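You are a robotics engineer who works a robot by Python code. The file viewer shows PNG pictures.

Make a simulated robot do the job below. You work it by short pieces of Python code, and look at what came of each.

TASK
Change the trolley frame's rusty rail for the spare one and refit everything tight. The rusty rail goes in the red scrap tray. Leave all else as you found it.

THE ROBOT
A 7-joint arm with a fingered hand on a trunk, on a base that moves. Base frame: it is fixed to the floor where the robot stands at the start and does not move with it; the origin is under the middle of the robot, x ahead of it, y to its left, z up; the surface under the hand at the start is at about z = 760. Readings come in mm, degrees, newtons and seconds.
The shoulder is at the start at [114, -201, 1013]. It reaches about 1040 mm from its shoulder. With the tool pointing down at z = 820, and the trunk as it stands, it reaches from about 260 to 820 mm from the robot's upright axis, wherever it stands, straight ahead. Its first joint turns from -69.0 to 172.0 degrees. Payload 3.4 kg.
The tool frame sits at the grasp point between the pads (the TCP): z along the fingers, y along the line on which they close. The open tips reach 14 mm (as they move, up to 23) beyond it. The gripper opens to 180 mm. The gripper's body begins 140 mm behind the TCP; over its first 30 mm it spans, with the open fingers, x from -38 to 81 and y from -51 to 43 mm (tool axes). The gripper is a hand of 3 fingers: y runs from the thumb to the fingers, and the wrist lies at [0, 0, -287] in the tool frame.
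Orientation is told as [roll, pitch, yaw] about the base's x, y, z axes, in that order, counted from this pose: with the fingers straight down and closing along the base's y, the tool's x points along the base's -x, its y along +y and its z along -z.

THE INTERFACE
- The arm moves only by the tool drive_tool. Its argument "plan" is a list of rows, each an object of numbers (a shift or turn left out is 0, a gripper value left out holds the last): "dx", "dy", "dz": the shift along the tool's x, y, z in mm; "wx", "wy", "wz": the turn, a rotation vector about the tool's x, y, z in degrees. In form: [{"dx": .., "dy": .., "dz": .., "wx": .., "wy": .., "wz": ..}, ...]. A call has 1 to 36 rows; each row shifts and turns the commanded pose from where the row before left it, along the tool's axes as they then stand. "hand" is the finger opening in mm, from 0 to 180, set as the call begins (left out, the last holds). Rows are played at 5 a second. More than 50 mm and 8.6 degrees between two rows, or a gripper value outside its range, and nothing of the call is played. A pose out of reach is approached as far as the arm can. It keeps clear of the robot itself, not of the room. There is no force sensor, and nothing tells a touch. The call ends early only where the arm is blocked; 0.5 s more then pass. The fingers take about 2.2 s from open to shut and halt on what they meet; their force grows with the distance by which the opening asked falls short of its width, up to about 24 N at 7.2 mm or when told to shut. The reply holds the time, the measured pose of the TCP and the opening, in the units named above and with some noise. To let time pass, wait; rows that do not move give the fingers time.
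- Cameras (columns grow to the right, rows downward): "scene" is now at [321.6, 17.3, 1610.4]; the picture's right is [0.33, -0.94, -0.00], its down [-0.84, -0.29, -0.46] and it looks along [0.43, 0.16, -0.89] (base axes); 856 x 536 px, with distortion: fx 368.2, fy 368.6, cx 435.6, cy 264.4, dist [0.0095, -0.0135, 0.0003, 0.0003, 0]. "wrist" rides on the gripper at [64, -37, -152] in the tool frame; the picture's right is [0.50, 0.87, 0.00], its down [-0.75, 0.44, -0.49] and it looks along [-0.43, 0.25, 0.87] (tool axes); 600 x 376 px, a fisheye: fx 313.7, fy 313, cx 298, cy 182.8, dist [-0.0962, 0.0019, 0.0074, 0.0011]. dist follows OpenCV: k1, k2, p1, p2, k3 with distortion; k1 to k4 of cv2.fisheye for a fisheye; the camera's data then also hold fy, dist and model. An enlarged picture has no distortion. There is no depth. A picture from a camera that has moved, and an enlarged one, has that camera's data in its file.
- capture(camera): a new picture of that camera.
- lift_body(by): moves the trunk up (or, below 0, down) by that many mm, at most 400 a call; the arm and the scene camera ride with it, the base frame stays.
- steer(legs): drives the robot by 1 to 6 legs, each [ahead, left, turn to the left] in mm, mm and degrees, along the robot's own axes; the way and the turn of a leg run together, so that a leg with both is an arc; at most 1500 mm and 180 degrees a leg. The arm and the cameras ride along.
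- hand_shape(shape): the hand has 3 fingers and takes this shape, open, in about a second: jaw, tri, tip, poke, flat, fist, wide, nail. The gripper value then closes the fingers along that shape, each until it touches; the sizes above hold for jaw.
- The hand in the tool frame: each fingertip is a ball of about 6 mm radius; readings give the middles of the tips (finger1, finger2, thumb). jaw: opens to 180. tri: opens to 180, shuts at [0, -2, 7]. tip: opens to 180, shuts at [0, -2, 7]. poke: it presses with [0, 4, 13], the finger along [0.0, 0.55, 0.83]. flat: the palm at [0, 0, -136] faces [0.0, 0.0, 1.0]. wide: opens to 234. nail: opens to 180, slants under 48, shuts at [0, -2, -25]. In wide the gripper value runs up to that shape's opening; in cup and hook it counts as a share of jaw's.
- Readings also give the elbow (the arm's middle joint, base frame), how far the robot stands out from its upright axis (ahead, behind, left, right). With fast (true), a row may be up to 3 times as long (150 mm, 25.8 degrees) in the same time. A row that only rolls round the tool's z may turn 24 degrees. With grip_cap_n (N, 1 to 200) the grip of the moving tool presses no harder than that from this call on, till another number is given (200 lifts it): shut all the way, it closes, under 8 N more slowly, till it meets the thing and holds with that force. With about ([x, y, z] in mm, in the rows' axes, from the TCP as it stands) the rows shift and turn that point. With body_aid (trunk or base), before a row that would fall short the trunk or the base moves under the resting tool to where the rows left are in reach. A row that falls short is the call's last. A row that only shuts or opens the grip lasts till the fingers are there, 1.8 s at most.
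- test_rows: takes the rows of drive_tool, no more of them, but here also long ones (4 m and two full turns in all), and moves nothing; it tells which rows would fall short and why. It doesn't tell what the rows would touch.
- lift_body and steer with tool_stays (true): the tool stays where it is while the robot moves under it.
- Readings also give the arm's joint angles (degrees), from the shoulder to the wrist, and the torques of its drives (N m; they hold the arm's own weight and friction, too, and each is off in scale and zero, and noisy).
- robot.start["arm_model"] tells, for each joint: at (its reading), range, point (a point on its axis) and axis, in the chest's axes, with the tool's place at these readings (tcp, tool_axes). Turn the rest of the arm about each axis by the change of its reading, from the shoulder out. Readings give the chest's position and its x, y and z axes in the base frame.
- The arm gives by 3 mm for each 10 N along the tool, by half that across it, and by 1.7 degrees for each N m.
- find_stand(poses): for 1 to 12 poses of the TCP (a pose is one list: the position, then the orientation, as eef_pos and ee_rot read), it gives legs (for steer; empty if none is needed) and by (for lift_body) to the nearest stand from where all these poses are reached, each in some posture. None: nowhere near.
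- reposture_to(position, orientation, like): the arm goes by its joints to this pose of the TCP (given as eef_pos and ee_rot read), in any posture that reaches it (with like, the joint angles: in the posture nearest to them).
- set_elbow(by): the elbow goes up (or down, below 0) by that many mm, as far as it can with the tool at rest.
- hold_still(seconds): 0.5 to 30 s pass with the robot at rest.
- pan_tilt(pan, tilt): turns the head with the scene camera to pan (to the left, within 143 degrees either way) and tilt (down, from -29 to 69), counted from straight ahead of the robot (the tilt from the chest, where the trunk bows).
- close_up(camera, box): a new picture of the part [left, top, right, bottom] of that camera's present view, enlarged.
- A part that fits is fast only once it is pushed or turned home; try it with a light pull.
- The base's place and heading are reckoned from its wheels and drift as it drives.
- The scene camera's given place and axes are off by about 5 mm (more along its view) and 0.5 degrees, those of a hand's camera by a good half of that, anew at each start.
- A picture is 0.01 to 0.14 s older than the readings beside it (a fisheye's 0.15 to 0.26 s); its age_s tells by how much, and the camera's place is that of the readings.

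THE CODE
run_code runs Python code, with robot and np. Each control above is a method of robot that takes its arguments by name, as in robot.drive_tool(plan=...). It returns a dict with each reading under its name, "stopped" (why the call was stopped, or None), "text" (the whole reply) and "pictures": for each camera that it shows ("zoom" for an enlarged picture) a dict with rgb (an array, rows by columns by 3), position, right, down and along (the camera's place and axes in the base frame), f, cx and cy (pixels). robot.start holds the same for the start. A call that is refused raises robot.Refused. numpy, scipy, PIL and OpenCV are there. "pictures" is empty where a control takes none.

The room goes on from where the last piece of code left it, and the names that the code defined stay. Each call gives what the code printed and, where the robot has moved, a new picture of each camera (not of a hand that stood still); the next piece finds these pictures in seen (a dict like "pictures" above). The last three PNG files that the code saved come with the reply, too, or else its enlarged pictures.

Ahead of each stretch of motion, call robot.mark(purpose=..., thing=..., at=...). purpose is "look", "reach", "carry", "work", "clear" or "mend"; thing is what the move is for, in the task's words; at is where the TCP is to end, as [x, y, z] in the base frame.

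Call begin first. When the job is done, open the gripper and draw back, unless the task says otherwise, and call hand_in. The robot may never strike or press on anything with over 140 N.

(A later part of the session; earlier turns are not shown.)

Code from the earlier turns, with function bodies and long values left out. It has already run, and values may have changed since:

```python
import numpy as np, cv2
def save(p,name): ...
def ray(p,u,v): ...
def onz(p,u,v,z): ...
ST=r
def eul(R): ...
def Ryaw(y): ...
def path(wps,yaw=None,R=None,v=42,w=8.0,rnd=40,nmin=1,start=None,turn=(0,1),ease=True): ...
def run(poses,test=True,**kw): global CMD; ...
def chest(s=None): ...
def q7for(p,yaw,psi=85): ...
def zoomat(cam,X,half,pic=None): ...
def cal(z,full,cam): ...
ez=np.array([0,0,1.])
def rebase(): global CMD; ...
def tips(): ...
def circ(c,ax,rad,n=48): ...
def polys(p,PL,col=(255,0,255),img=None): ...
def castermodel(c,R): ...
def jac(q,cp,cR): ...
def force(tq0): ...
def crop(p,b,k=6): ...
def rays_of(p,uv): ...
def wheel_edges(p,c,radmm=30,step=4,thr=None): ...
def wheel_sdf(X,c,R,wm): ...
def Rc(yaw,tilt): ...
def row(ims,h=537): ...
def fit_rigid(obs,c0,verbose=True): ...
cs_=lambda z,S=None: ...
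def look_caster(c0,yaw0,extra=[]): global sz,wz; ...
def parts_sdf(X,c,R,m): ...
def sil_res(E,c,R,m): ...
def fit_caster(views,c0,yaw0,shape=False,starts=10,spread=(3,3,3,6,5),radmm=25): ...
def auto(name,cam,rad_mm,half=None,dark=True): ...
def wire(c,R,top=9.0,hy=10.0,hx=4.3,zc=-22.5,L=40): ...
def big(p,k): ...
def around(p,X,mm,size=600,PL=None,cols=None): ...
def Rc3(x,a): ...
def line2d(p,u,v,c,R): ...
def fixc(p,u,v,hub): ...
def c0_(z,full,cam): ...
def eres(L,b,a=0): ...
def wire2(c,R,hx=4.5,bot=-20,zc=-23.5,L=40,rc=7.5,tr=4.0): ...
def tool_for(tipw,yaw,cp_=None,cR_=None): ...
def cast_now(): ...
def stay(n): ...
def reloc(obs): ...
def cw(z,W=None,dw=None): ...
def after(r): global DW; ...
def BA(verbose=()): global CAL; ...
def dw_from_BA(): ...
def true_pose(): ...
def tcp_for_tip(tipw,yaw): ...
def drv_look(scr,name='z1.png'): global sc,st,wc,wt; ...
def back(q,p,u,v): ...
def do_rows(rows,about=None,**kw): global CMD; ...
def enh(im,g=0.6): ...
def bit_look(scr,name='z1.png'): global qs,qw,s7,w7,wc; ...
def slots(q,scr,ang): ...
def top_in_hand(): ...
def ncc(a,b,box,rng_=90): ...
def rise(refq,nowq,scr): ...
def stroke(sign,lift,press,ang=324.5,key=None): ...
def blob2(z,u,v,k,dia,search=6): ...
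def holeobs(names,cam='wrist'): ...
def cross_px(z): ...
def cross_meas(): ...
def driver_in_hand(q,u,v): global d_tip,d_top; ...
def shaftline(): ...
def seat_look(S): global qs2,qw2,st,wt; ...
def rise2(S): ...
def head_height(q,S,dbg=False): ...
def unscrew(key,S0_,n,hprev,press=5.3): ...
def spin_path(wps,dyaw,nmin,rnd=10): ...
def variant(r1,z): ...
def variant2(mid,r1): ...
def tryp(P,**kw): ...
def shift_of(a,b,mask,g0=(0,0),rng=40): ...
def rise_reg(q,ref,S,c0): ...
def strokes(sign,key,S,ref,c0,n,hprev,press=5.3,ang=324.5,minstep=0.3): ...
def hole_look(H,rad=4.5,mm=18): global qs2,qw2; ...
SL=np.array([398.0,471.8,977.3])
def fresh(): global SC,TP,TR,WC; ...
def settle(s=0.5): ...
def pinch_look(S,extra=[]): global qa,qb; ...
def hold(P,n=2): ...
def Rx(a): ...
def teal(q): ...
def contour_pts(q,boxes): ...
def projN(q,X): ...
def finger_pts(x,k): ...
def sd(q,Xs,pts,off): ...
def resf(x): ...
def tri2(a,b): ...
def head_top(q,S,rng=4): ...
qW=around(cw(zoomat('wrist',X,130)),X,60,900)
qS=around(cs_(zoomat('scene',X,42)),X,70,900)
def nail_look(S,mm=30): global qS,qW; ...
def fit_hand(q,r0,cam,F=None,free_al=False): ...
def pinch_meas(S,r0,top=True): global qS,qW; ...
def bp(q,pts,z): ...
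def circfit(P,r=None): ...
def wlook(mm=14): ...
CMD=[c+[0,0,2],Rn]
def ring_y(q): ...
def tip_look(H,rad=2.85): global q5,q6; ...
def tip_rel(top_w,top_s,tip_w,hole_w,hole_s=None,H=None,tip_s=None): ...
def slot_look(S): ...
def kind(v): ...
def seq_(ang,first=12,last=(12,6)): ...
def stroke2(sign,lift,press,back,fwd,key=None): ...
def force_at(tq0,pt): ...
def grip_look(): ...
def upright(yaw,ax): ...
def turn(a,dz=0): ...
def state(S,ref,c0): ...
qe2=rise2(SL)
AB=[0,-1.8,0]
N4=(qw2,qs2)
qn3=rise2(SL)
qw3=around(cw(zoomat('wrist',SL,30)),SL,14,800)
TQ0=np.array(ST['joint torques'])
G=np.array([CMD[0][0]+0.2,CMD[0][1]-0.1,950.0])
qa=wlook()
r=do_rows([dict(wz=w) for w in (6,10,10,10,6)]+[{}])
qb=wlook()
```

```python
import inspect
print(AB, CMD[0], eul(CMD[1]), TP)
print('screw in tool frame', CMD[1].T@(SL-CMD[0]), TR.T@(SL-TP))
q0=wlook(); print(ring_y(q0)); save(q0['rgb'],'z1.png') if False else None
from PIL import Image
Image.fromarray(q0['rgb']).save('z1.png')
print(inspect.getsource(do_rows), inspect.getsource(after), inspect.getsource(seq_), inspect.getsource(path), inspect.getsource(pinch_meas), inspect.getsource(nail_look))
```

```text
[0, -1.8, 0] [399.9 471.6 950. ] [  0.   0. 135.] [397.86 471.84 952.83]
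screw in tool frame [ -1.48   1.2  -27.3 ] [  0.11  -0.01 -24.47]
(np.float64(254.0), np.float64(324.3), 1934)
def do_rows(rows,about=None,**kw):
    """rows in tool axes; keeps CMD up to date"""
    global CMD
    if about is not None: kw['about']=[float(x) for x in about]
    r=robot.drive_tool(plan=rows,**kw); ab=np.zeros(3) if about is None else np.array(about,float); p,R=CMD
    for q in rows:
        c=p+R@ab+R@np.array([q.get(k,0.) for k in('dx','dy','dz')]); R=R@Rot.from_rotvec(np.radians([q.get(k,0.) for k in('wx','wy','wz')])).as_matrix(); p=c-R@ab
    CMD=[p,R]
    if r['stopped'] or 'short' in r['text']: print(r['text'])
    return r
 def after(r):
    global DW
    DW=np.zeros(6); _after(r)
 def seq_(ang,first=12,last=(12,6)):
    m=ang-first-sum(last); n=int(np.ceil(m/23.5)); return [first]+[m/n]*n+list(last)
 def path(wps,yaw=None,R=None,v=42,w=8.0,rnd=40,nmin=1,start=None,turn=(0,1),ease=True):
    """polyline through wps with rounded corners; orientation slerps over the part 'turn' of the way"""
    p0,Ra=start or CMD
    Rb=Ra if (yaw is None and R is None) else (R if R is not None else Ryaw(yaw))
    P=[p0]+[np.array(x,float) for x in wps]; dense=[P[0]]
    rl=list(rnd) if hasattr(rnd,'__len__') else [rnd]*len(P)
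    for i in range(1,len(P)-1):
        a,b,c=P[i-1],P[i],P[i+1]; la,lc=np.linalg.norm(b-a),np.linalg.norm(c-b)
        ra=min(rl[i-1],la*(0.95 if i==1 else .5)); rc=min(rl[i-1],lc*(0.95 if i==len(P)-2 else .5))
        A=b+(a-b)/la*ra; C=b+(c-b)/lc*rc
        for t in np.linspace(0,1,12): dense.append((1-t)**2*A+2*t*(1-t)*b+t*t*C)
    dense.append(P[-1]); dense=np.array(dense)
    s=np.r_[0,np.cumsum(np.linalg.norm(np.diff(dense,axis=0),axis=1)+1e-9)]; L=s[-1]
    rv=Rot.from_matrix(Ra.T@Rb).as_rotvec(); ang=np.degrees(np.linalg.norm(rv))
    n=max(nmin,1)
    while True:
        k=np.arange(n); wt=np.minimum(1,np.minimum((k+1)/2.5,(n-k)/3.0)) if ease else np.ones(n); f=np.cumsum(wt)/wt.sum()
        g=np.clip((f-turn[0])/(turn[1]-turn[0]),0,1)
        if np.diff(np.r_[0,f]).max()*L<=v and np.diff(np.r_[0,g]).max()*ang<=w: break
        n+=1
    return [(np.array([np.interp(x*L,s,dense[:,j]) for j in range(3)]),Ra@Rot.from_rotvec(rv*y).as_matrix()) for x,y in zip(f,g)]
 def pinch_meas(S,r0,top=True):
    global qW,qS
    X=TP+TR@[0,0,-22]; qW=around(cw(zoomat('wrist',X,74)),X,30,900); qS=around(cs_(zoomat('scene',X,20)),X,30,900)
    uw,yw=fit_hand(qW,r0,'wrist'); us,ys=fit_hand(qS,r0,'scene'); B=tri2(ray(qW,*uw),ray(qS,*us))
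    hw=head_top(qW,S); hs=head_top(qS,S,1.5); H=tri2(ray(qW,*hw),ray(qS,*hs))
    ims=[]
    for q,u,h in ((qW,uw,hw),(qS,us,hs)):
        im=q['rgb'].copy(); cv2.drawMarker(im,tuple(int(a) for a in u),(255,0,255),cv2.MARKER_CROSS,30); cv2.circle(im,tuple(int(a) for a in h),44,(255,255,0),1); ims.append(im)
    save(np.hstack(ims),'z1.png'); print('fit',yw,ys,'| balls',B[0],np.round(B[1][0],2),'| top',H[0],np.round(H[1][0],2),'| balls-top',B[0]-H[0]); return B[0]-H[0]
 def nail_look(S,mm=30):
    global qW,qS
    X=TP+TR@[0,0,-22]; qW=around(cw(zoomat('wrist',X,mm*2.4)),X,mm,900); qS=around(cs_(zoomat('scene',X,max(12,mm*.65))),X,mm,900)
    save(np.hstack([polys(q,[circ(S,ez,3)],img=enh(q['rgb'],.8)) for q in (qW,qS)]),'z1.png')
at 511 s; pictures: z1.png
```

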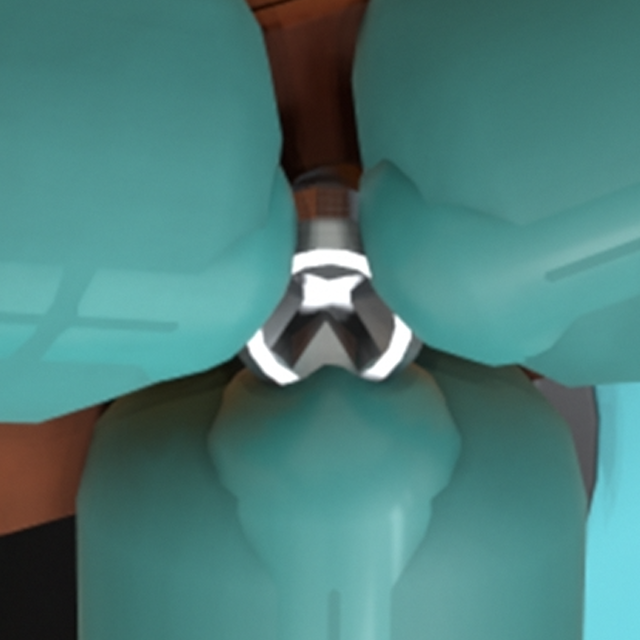

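```python
robot.mark(purpose='work',thing='left rail screw',at=[float(x) for x in CMD[0]])
AB=[0,-1.8,0]
rows=[dict(wz=-w,dz=-0.1) for w in (6,12,16,16,16,16,14,10,4)]
r=do_rows(rows,about=AB,grip_cap_n=4); after(r)
q1=wlook(); print(ring_y(q1),CMD[0],eul(CMD[1]),TP, r['joints'] if 'joints' in r else '')
Image.fromarray(np.hstack([q0['rgb'],q1['rgb']])).save('z1.png')
```

```text
t 513.2 stop None | tcp [400.43 472.02 954.42] [   0.02    0.08 -115.28] | read [398.2, 470.4, 954.1] | err [-2.37 -0.09  3.52] [ 0.02  0.08 -0.28] | w 6.3
   q [89.4, 74.0, -98.0, 138.4, -97.5, 84.2, -69.0] tq [12.27, 1.79, 5.88, 0.12, -0.15, 0.18, -0.11] tips [[6.9, 4.9, -25.5], [-7.7, 3.9, -24.7], [-0.2, -8.9, -24.8]] chest [61.4, 585.1, 1292.0]
None [402.8  472.11 950.9 ] [   0.    0. -115.] [400.43 472.02 954.42]
at 513 s; pictures: scene, wrist, z1.png
```

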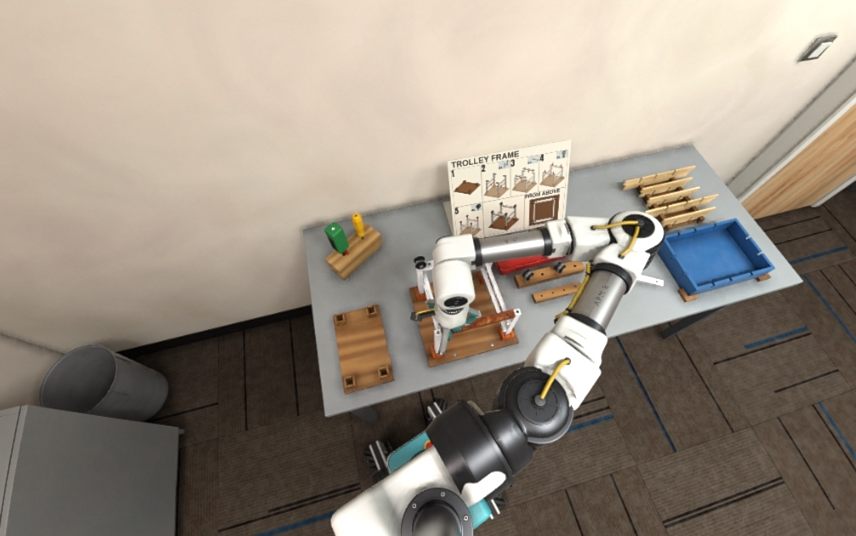

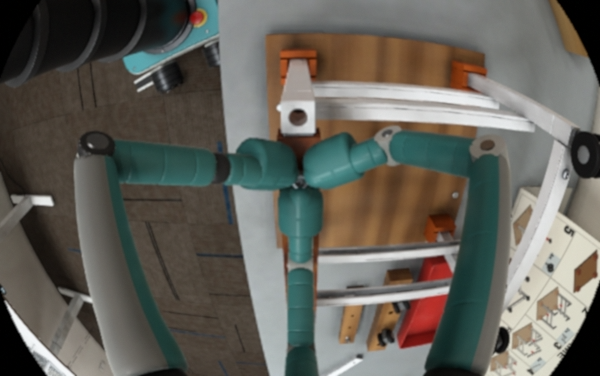

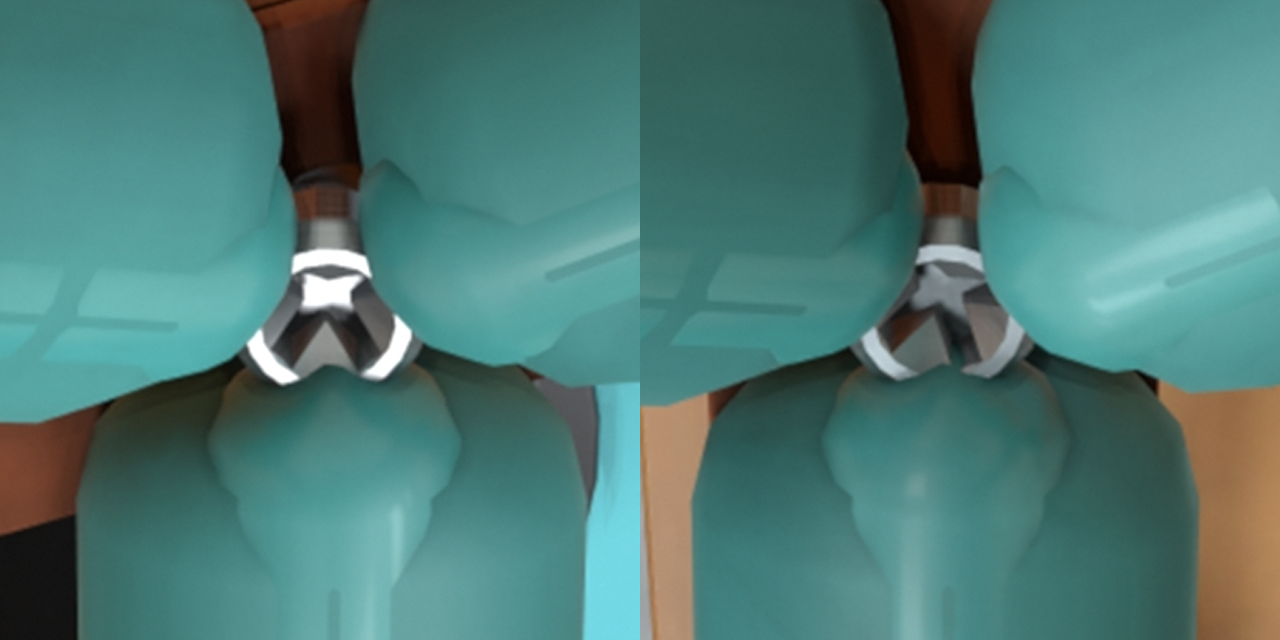

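```python
rows=[dict(wz=-w,dz=-d) for w,d in zip((4,6,6,6,6,4,3),(.3,.4,.5,.5,.5,.5,.4))]+[dict(dz=0),dict(dz=0)]
r=do_rows(rows,about=AB,grip_cap_n=3); after(r)
q2=wlook(); print(ring_y(q2),CMD[0],eul(CMD[1]),TP)
Image.fromarray(np.hstack([q1['rgb'],q2['rgb']])).save('z1.png')
```

```text
t 515.1 stop None | tcp [400.07 472.06 956.4 ] [ -0.01  -0.   -80.02] | read [399.6, 471.7, 955.7] | err [-2.88 -1.12  2.4 ] [-0.01 -0.   -0.02] | w 6.6
   q [95.2, 73.7, -102.2, 138.8, -95.7, 83.9, -103.9] tq [13.67, -1.02, 6.34, 0.26, 0.49, -0.37, -0.09] tips [[7.9, 4.0, -24.8], [-6.7, 3.2, -25.8], [0.1, -10.8, -24.2]] chest [61.4, 584.6, 1284.2]
None [402.95 473.19 954.  ] [  0.   0. -80.] [400.07 472.06 956.4 ]
at 515 s; pictures: scene, wrist, z1.png
```

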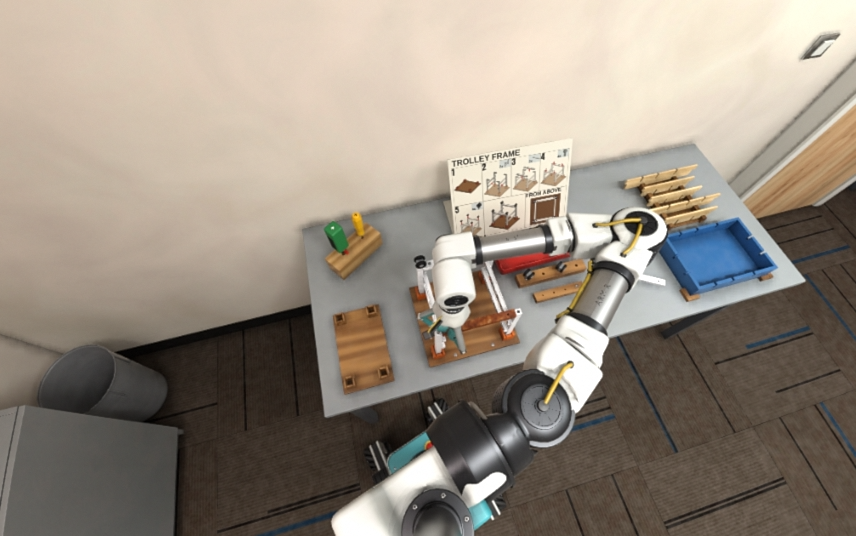

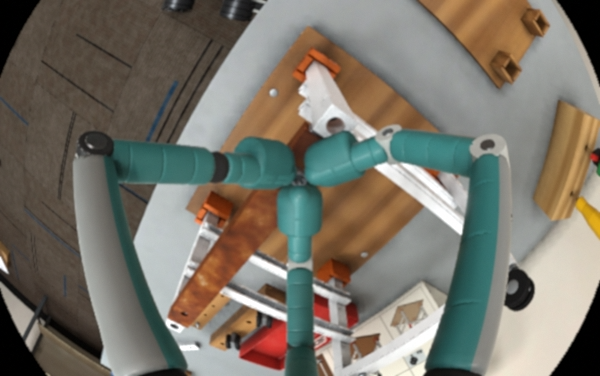

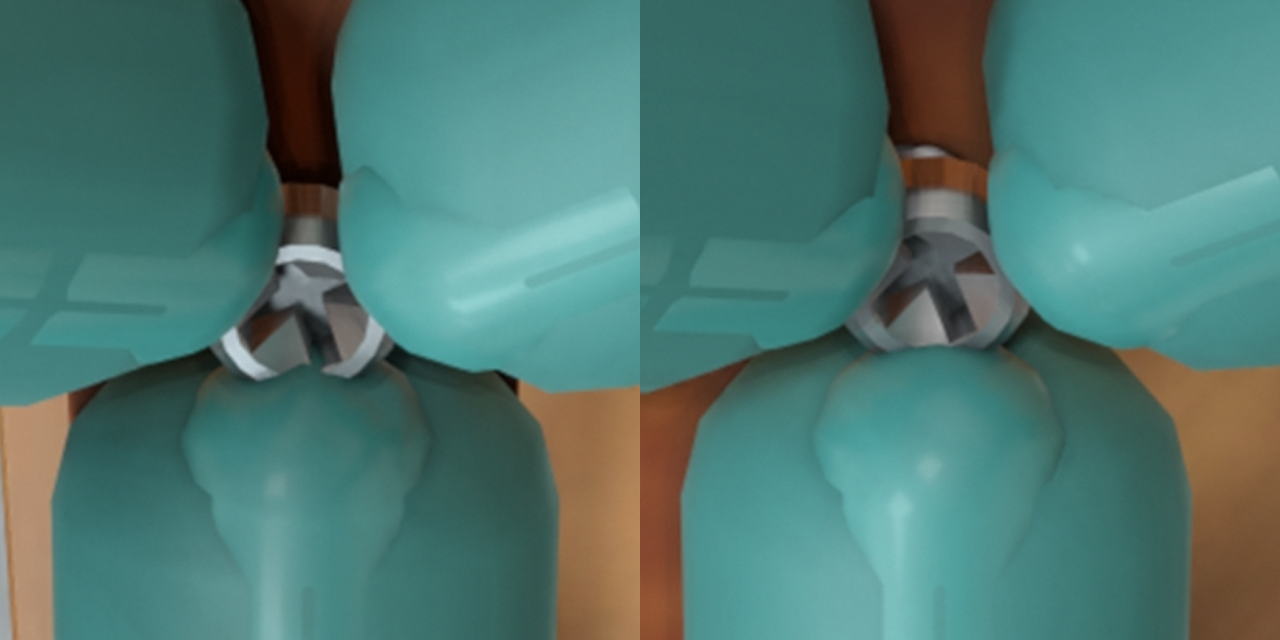

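```python
nail_look(SL,16)
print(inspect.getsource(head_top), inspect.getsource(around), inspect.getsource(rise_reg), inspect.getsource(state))
```

```text
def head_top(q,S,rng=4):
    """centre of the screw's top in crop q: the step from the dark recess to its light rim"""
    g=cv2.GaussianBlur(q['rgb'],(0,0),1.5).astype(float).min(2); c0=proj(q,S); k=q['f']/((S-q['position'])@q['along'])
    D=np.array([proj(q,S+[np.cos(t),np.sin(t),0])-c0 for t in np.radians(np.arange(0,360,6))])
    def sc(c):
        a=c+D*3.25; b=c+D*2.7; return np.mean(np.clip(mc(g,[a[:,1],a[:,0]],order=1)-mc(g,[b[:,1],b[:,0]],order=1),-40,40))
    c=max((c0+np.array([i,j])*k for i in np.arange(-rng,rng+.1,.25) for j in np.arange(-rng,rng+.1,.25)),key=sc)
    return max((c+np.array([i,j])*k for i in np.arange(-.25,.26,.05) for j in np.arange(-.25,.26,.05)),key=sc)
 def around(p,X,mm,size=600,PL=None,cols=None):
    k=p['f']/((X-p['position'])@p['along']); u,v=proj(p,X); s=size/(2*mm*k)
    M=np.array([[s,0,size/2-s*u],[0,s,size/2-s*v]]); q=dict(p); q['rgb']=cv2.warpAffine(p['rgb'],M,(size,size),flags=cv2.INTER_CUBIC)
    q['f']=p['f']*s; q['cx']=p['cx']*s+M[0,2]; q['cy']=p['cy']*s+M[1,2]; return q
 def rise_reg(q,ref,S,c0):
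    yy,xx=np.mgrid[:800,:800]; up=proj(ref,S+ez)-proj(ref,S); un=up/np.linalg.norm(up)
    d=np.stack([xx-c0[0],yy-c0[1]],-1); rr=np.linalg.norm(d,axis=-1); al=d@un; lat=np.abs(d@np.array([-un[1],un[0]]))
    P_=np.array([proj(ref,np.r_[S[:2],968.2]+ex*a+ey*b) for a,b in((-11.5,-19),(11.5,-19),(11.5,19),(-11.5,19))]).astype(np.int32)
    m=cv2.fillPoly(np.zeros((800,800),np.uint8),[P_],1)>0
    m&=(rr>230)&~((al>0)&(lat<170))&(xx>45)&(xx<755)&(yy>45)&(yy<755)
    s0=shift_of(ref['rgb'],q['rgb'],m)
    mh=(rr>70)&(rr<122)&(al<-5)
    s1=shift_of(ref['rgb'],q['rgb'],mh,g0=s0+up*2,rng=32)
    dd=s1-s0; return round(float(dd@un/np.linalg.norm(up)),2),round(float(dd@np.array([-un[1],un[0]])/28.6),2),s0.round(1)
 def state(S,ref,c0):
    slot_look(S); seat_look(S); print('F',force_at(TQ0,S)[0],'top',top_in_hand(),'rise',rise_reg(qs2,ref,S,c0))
at 515 s; pictures: z1.png
```

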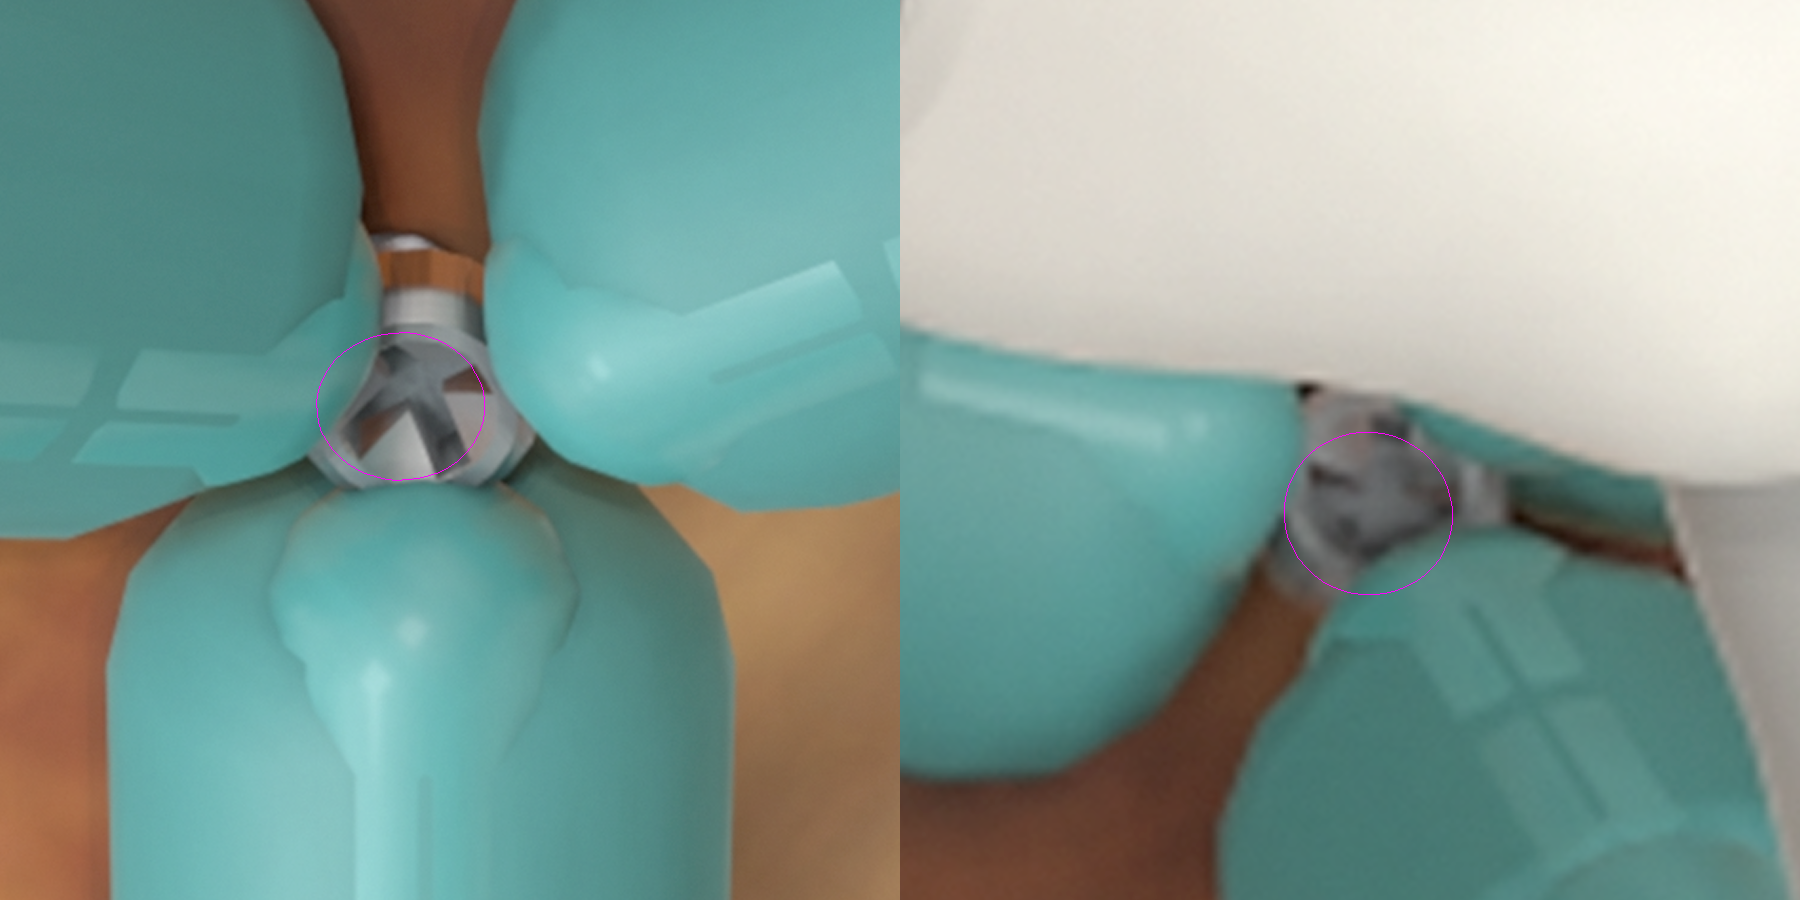

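```python
top=tri2(ray(qW,422,408),ray(qS,475,487)); print(top[0],top[1], top[0]-SL)
print('far edge',onz(qW,398,233,968.2)-np.r_[SL[:2],968.2], 'cam dir', (qW['position']-SL)[:2]/np.linalg.norm((qW['position']-SL)[:2]), 'right',qW['right'])
X=TP+TR@[0,0,-18]; q=around(cw(zoomat('wrist',X,30)),X,9,900)
H0=np.r_[SL[:2],968.2]
Image.fromarray(polys(q,[circ(H0,ez,3.0),circ(top[0],ez,3.1),circ(top[0]-ez*4,ez,4.4)],img=enh(q['rgb'],.7))).save('z2.png')
print(force_at(TQ0,SL))
```

```text
[399.76 471.07 974.46] [np.float64(0.14045524846712834), np.float64(0.14045524846710264)] [ 1.76 -0.73 -2.84]
far edge [-1.64  1.76  0.  ] cam dir [-0.64  0.77] right [ 0.77  0.64 -0.  ]
(array([1.61, 0.71, 0.67]), array([0.18]))
at 515 s; pictures: z2.png
```

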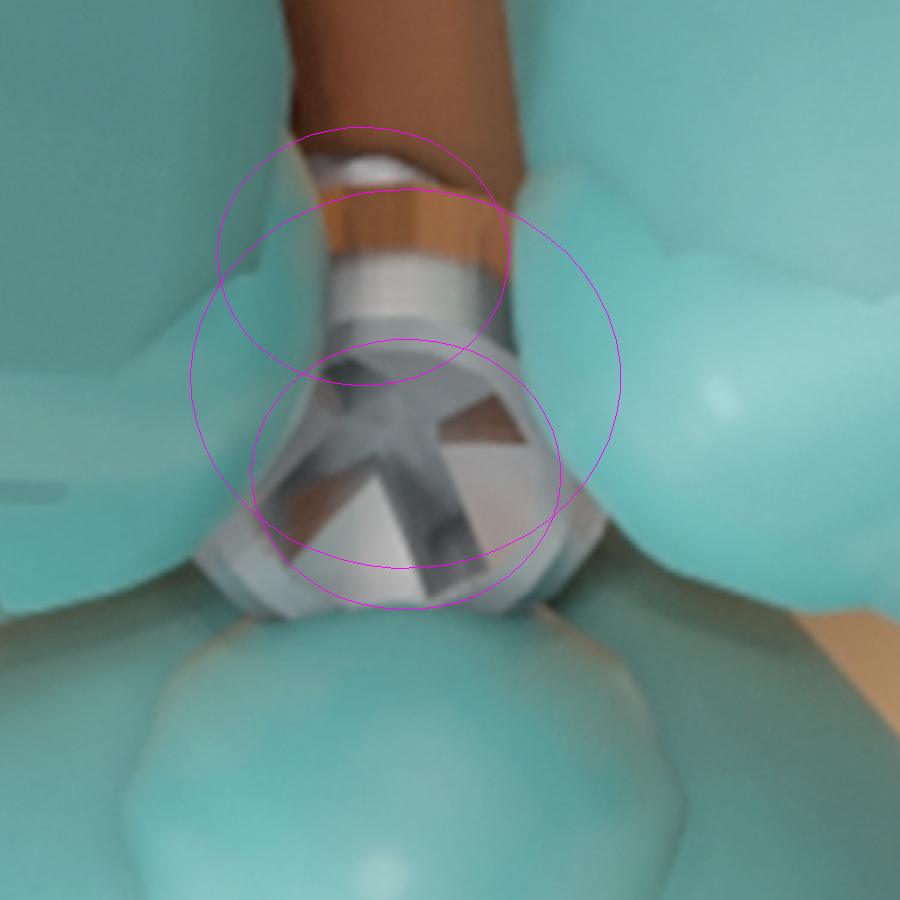

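```python
y0=eul(CMD[1])[2]
P=path([CMD[0]+[-0.8,-0.45,-1.4]],yaw=y0+12,nmin=4,ease=False)
r=run(hold(P,2),grip_cap_n=3)
X=TP+TR@[0,0,-18]; q=around(cw(zoomat('wrist',X,30)),X,9,640)
q3=wlook(); Image.fromarray(np.hstack([q2['rgb'],q3['rgb'],enh(q['rgb'],.7)])).save('z1.png')
```

```text
t 516.3 stop None | tcp [400.21 471.79 953.6 ] [  0.05   0.21 -68.16] | read [398.6, 470.6, 954.3] | err [-1.93 -0.95  1.  ] [ 0.05  0.21 -0.16] | w 6.7
   q [94.6, 73.9, -101.9, 138.9, -95.9, 83.8, -115.7] tq [12.87, 0.04, 6.6, 0.51, 0.37, -0.14, -0.14] tips [[7.4, 3.2, -24.9], [-5.7, 3.2, -26.6], [0.1, -10.2, -25.8]] chest [61.6, 584.9, 1284.3]
at 516 s; pictures: scene, wrist, z1.png
```

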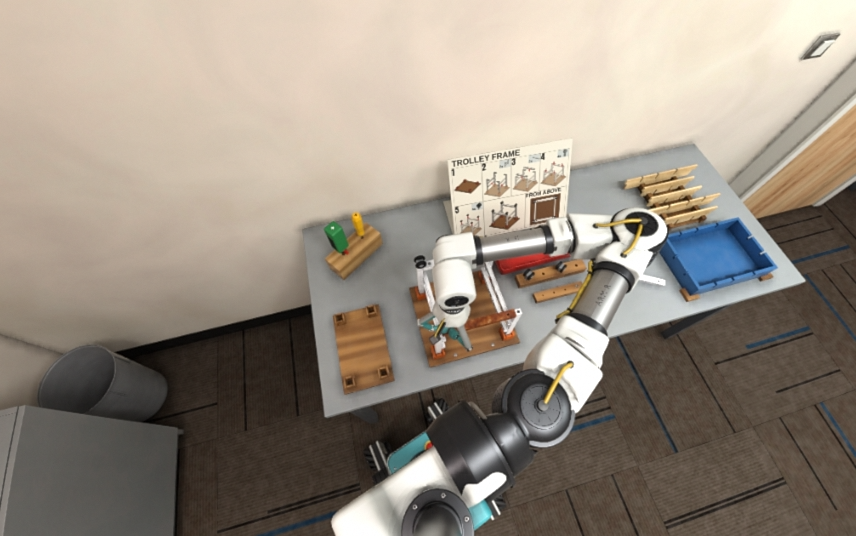

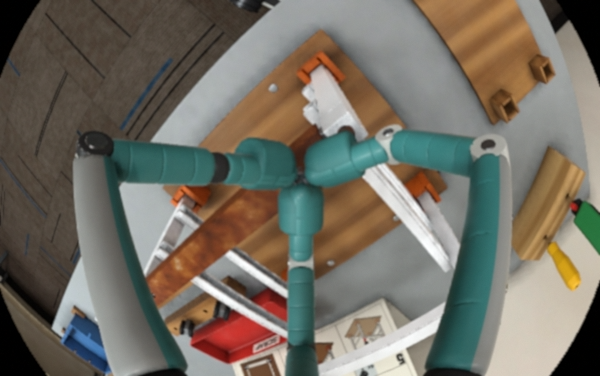

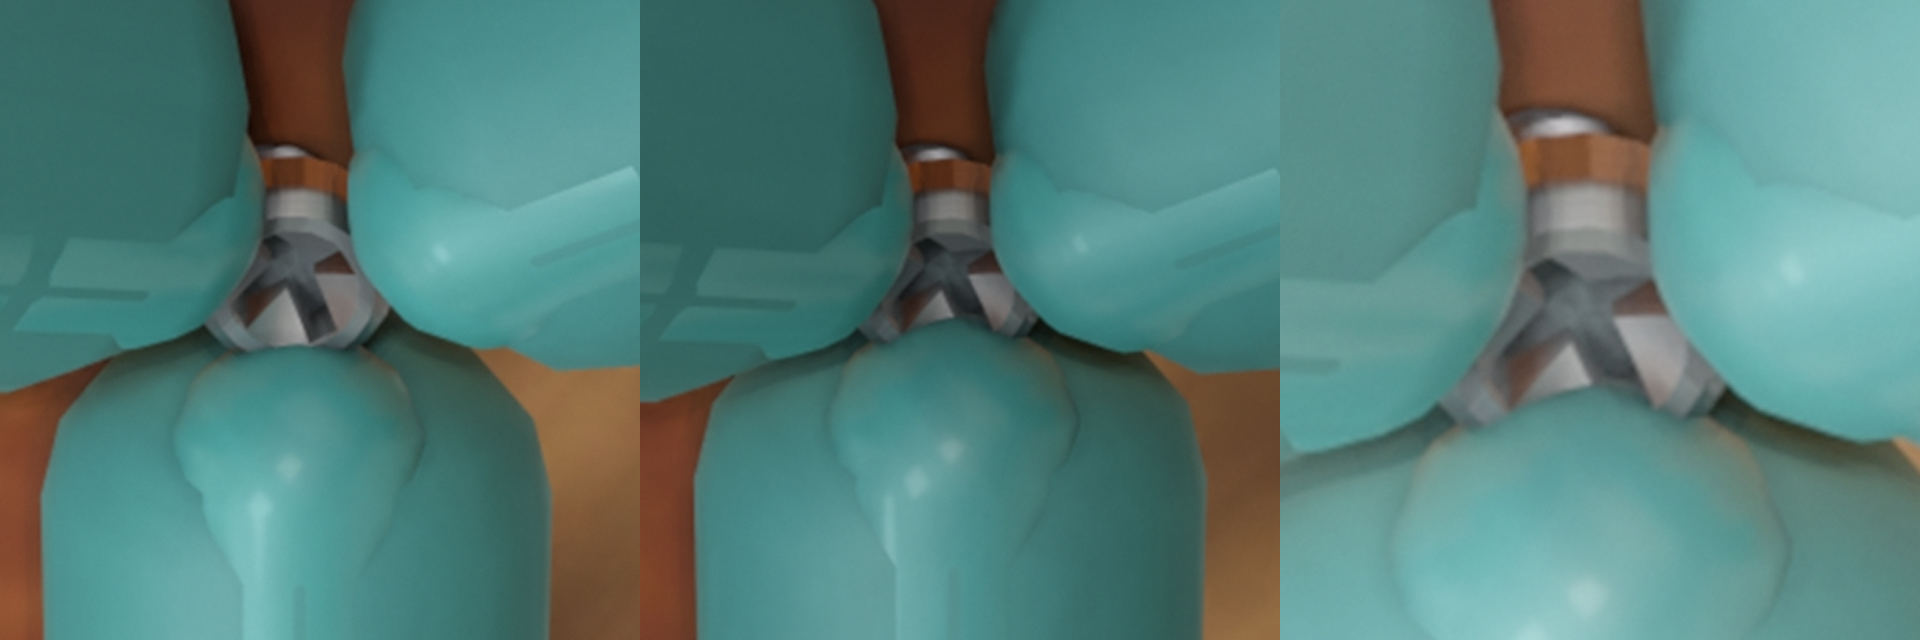

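```python
robot.mark(purpose='carry',thing='left rail screw',at=[513.3,129.4,765])
y0=eul(CMD[1])[2]
P=path([CMD[0]+[-0.3,-0.3,13]],yaw=y0+20,nmin=7)
r=run(hold(P,2),grip_cap_n=2)
X=TP+TR@[0,0,-18]; q=around(cw(zoomat('wrist',X,40)),X,18,640)
q4=wlook(); Image.fromarray(np.hstack([q3['rgb'],q4['rgb'],enh(q['rgb'],.7)])).save('z1.png')
```

```text
t 518.2 stop None | tcp [400.33 470.14 967.16] [ -0.02   0.12 -48.27] | read [399.9, 470.7, 968.0] | err [-1.51 -2.3   1.56] [-0.02  0.12 -0.27] | w 6.6
   q [95.3, 74.1, -100.1, 139.0, -93.9, 85.3, -135.9] tq [12.83, -0.2, 6.12, 1.11, 0.95, -0.13, -0.1] tips [[8.6, 5.1, -25.0], [-6.8, 3.3, -25.6], [0.2, -9.1, -25.6]] chest [62.7, 583.8, 1282.9]
at 518 s; pictures: scene, wrist, z1.png
```

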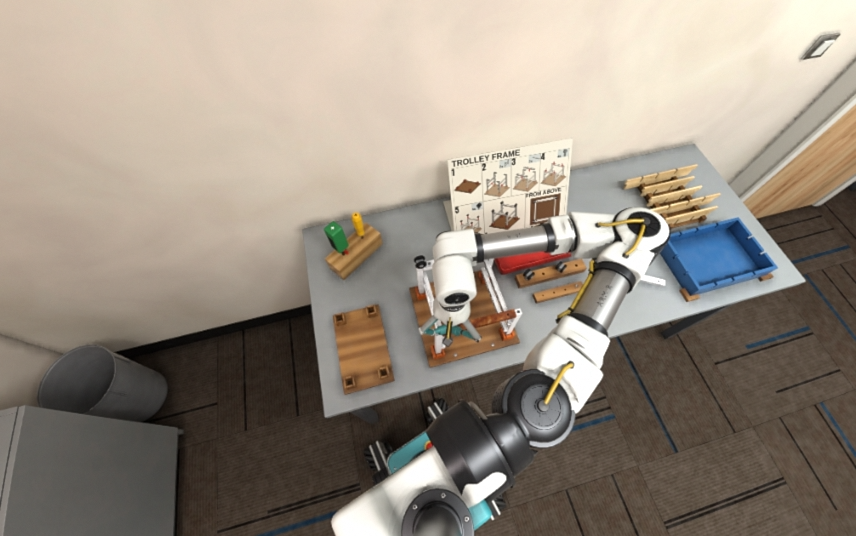

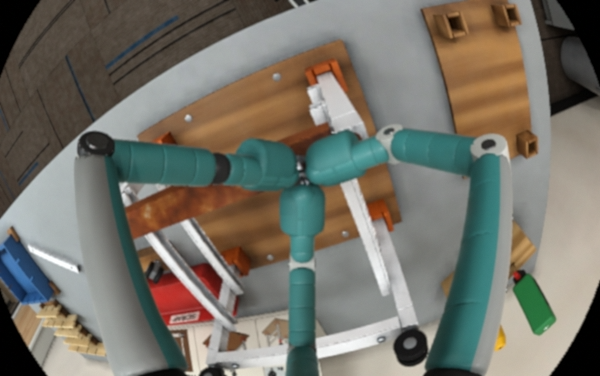

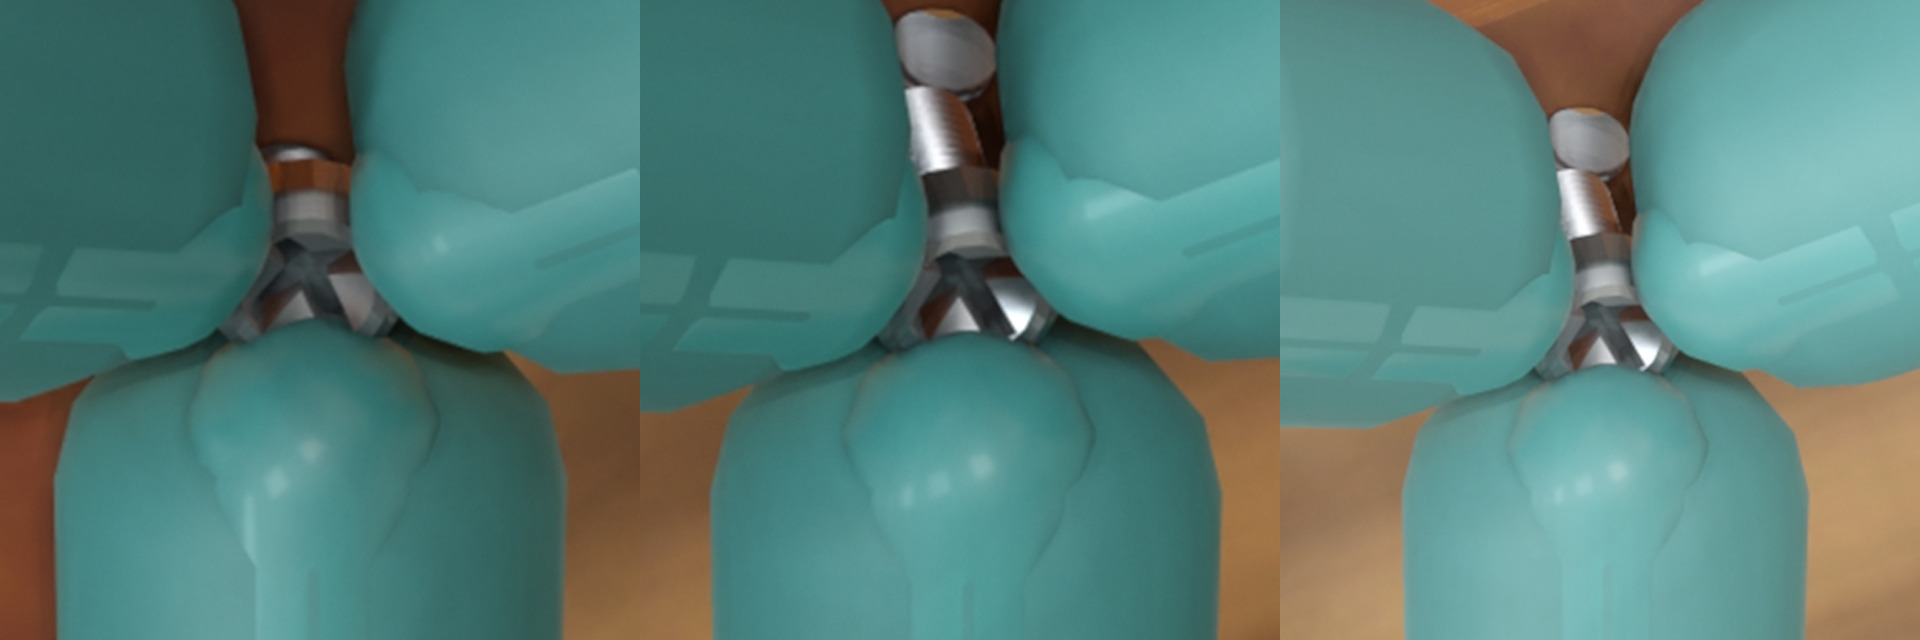

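```python
X=TP+TR@[0,0,-18]; qa=around(cw(zoomat('wrist',X,35)),X,12,900); qb=around(cs_(zoomat('scene',X,12)),X,14,900)
Image.fromarray(np.hstack([enh(qa['rgb'],.7),enh(qb['rgb'],.7)])).save('z1.png')
```

```text
at 518 s; pictures: z1.png
```

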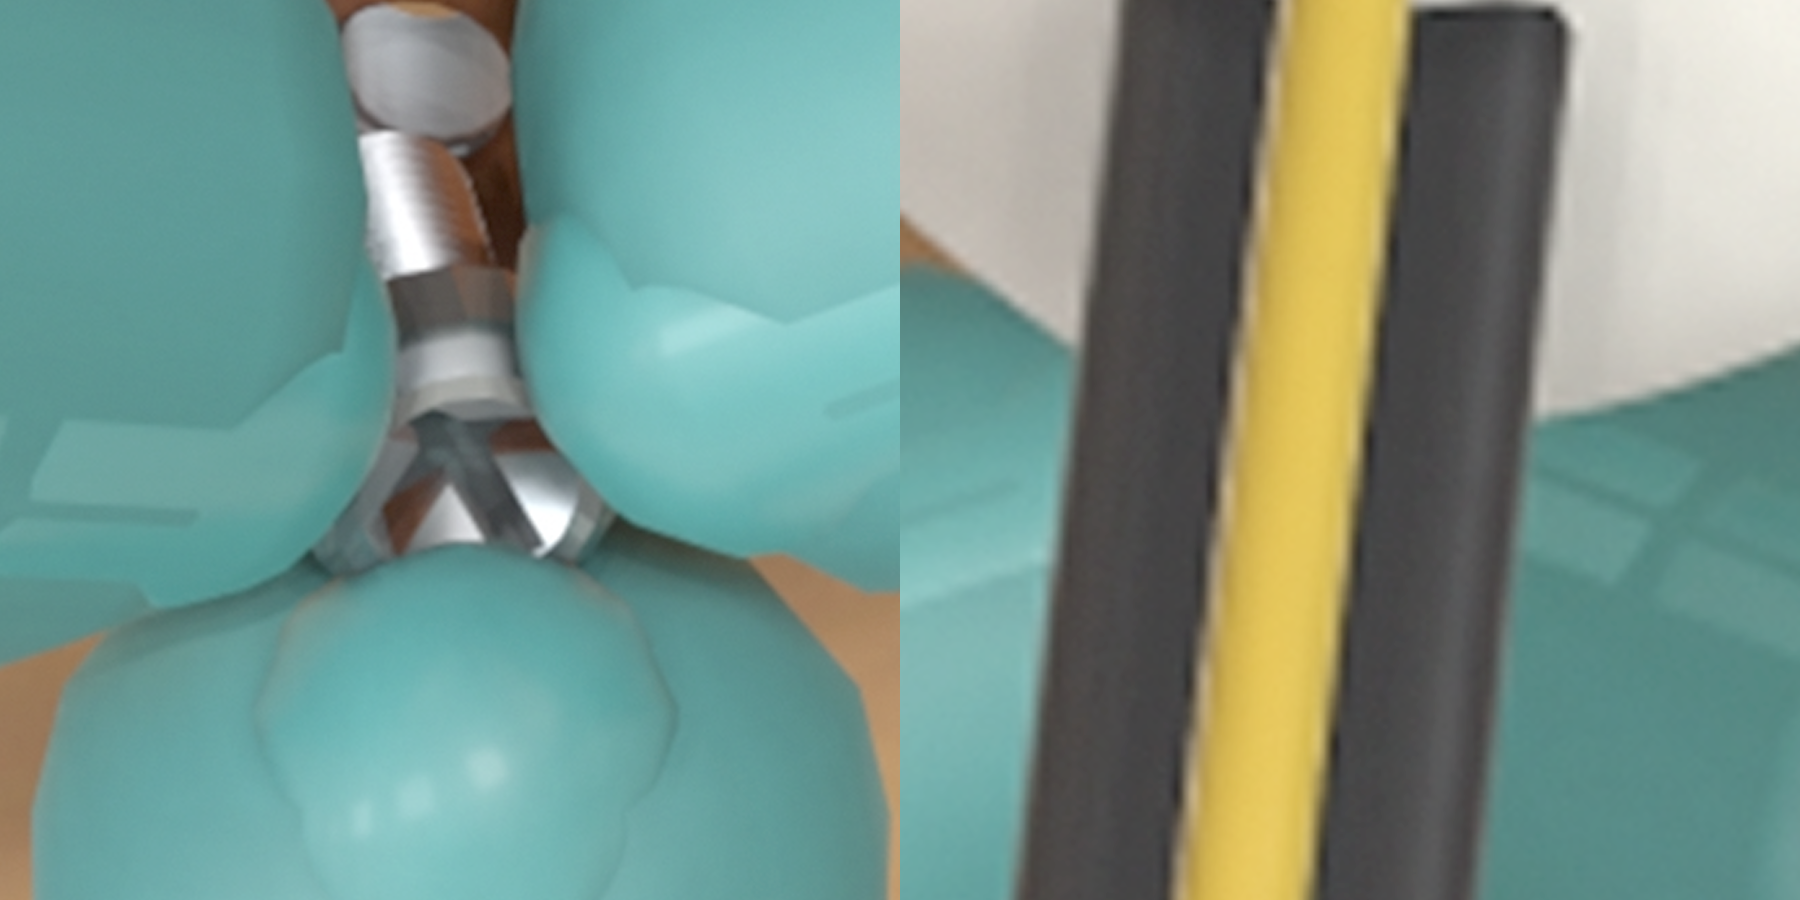

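```python
H=np.array([513.3,129.4,777.0]); S1H=H.copy()
robot.mark(purpose='carry',thing='left rail screw',at=[515.6,128.5,765])
P=path([CMD[0]+[0,0,40],[440,310,1020],[505,150,985],[515.6,128.5,880],[515.6,128.5,775.5]],yaw=177,rnd=[25,60,60,40],turn=(0.03,.85),v=44)
print(len(P))
r=run(hold(P,2),grip_cap_n=2)
q5_=wlook(); Image.fromarray(np.hstack([q4['rgb'],q5_['rgb']])).save('z1.png'); tip_look(H)
```

```text
23
t 523.4 stop None | tcp [512.84 126.67 777.54] [  0.06  -0.   177.01] | read [511.5, 124.9, 777.5] | err [-2.76 -1.83  2.04] [ 0.06 -0.    0.01] | w 6.4
   q [80.3, 101.5, -115.6, 94.2, -91.0, 53.8, -73.4] tq [4.79, 4.0, 6.59, 0.48, 0.79, -0.24, -0.14] tips [[8.6, 5.1, -25.0], [-6.8, 3.3, -25.6], [0.4, -8.4, -25.1]] chest [62.4, 582.5, 1284.0]
at 523 s; pictures: scene, wrist, z1.png, z2.png
```

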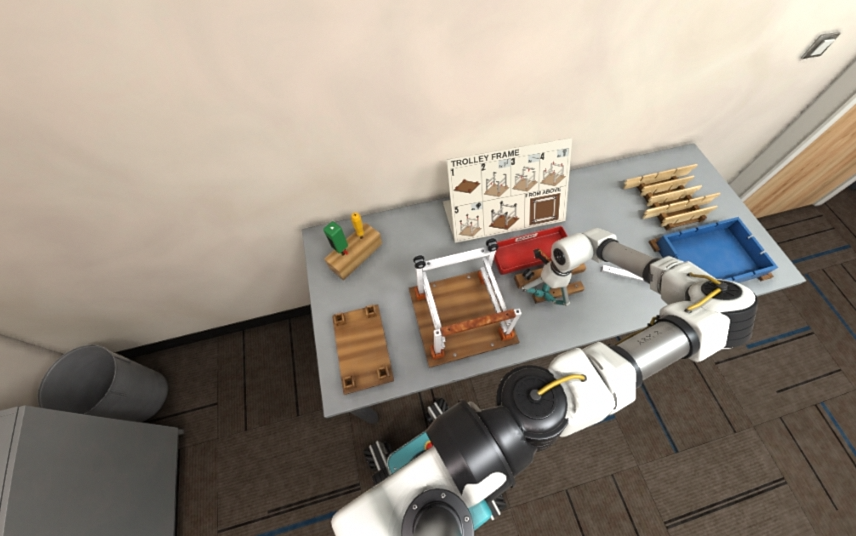

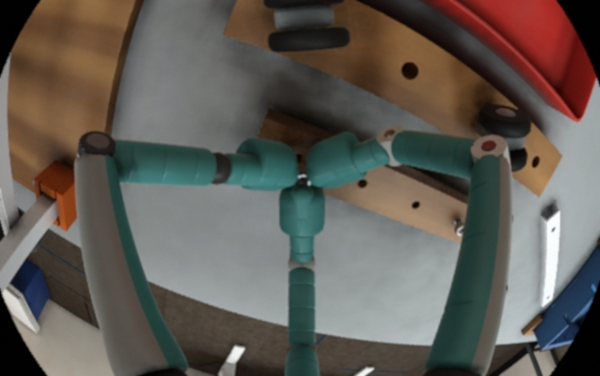

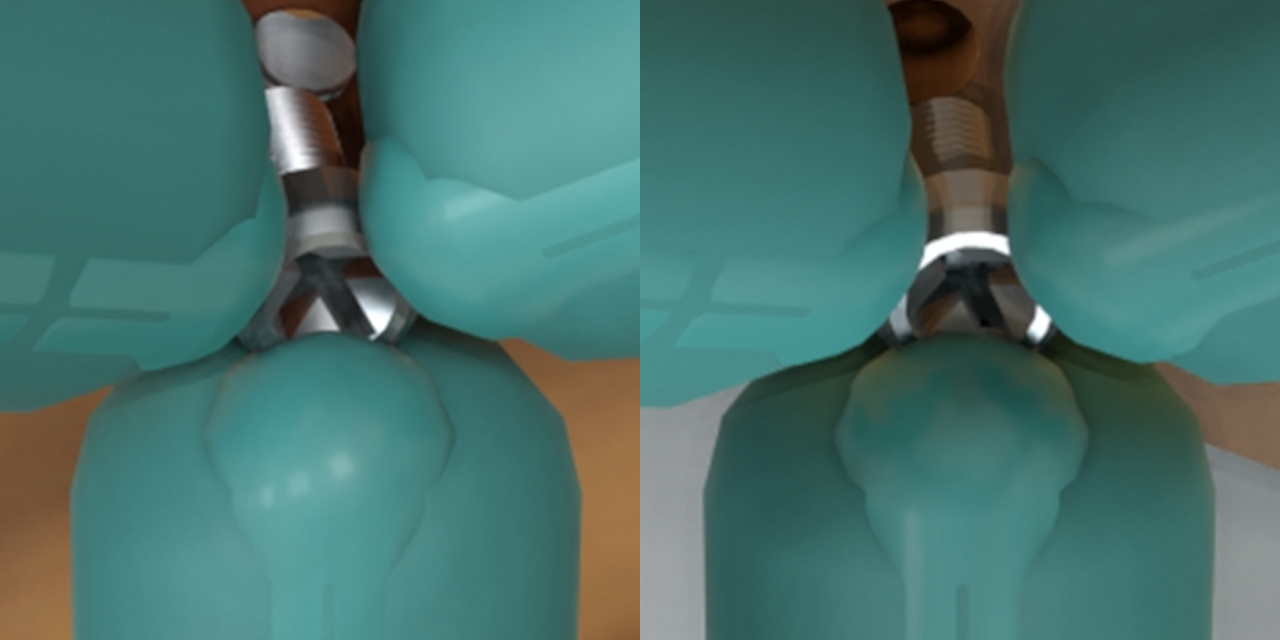

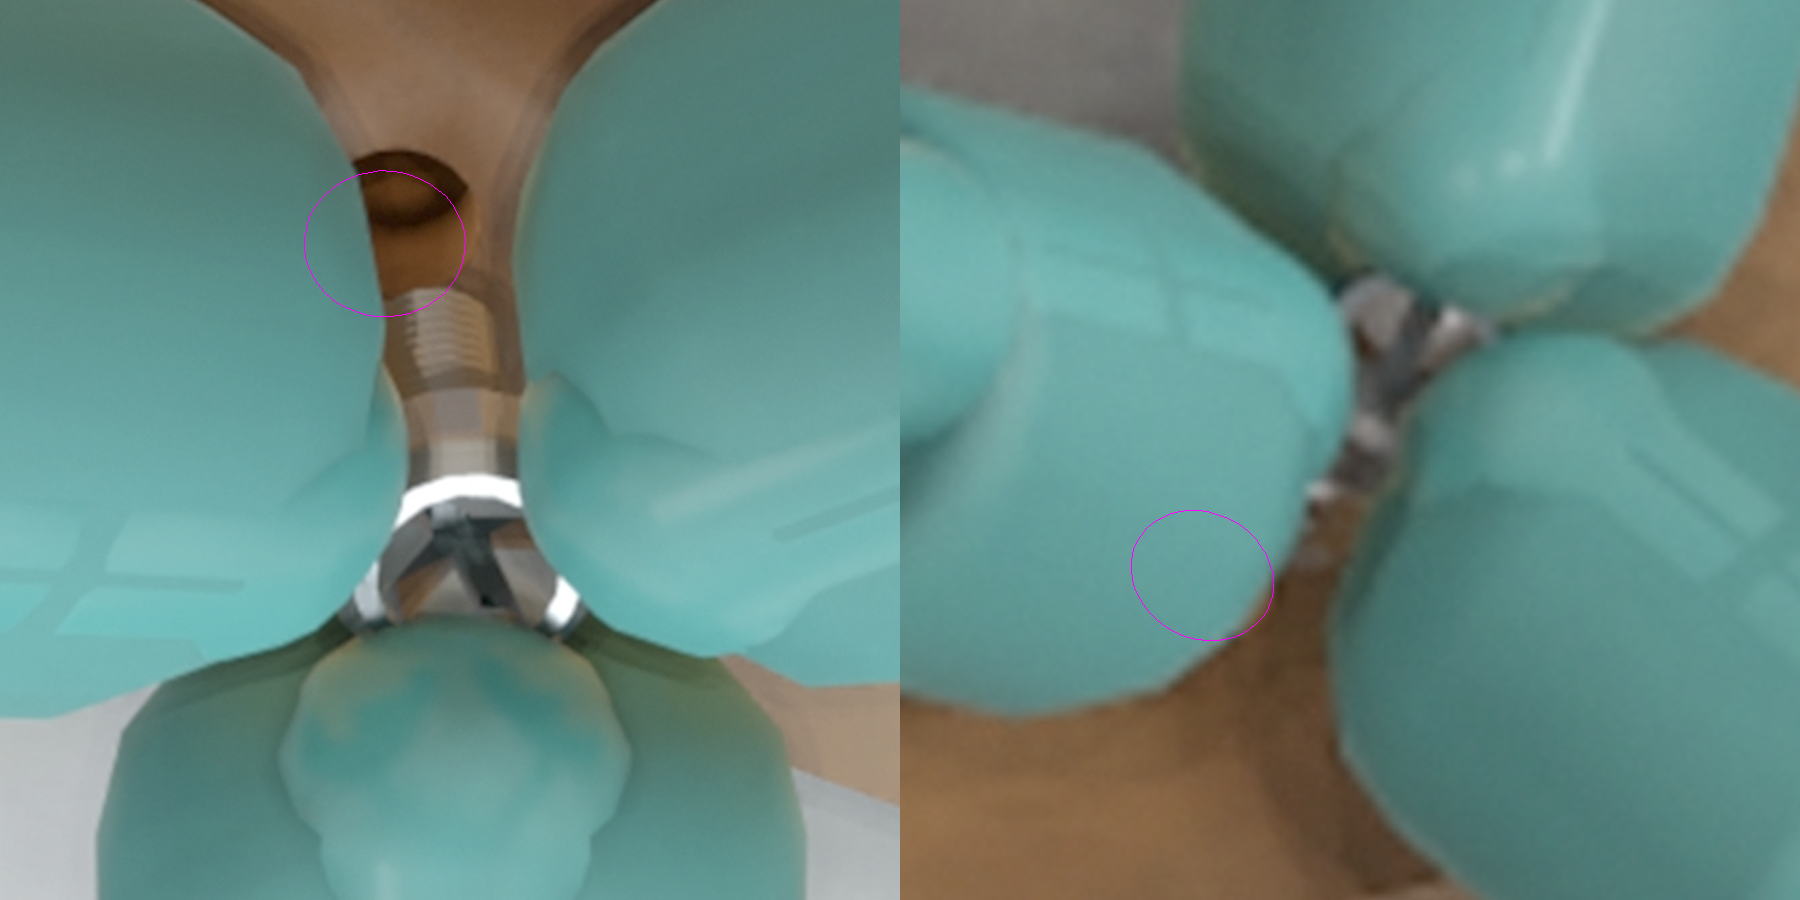

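```python
import time; time.sleep(0.4)
tip_look(H)
```

```text
at 523 s; pictures: z2.png
```

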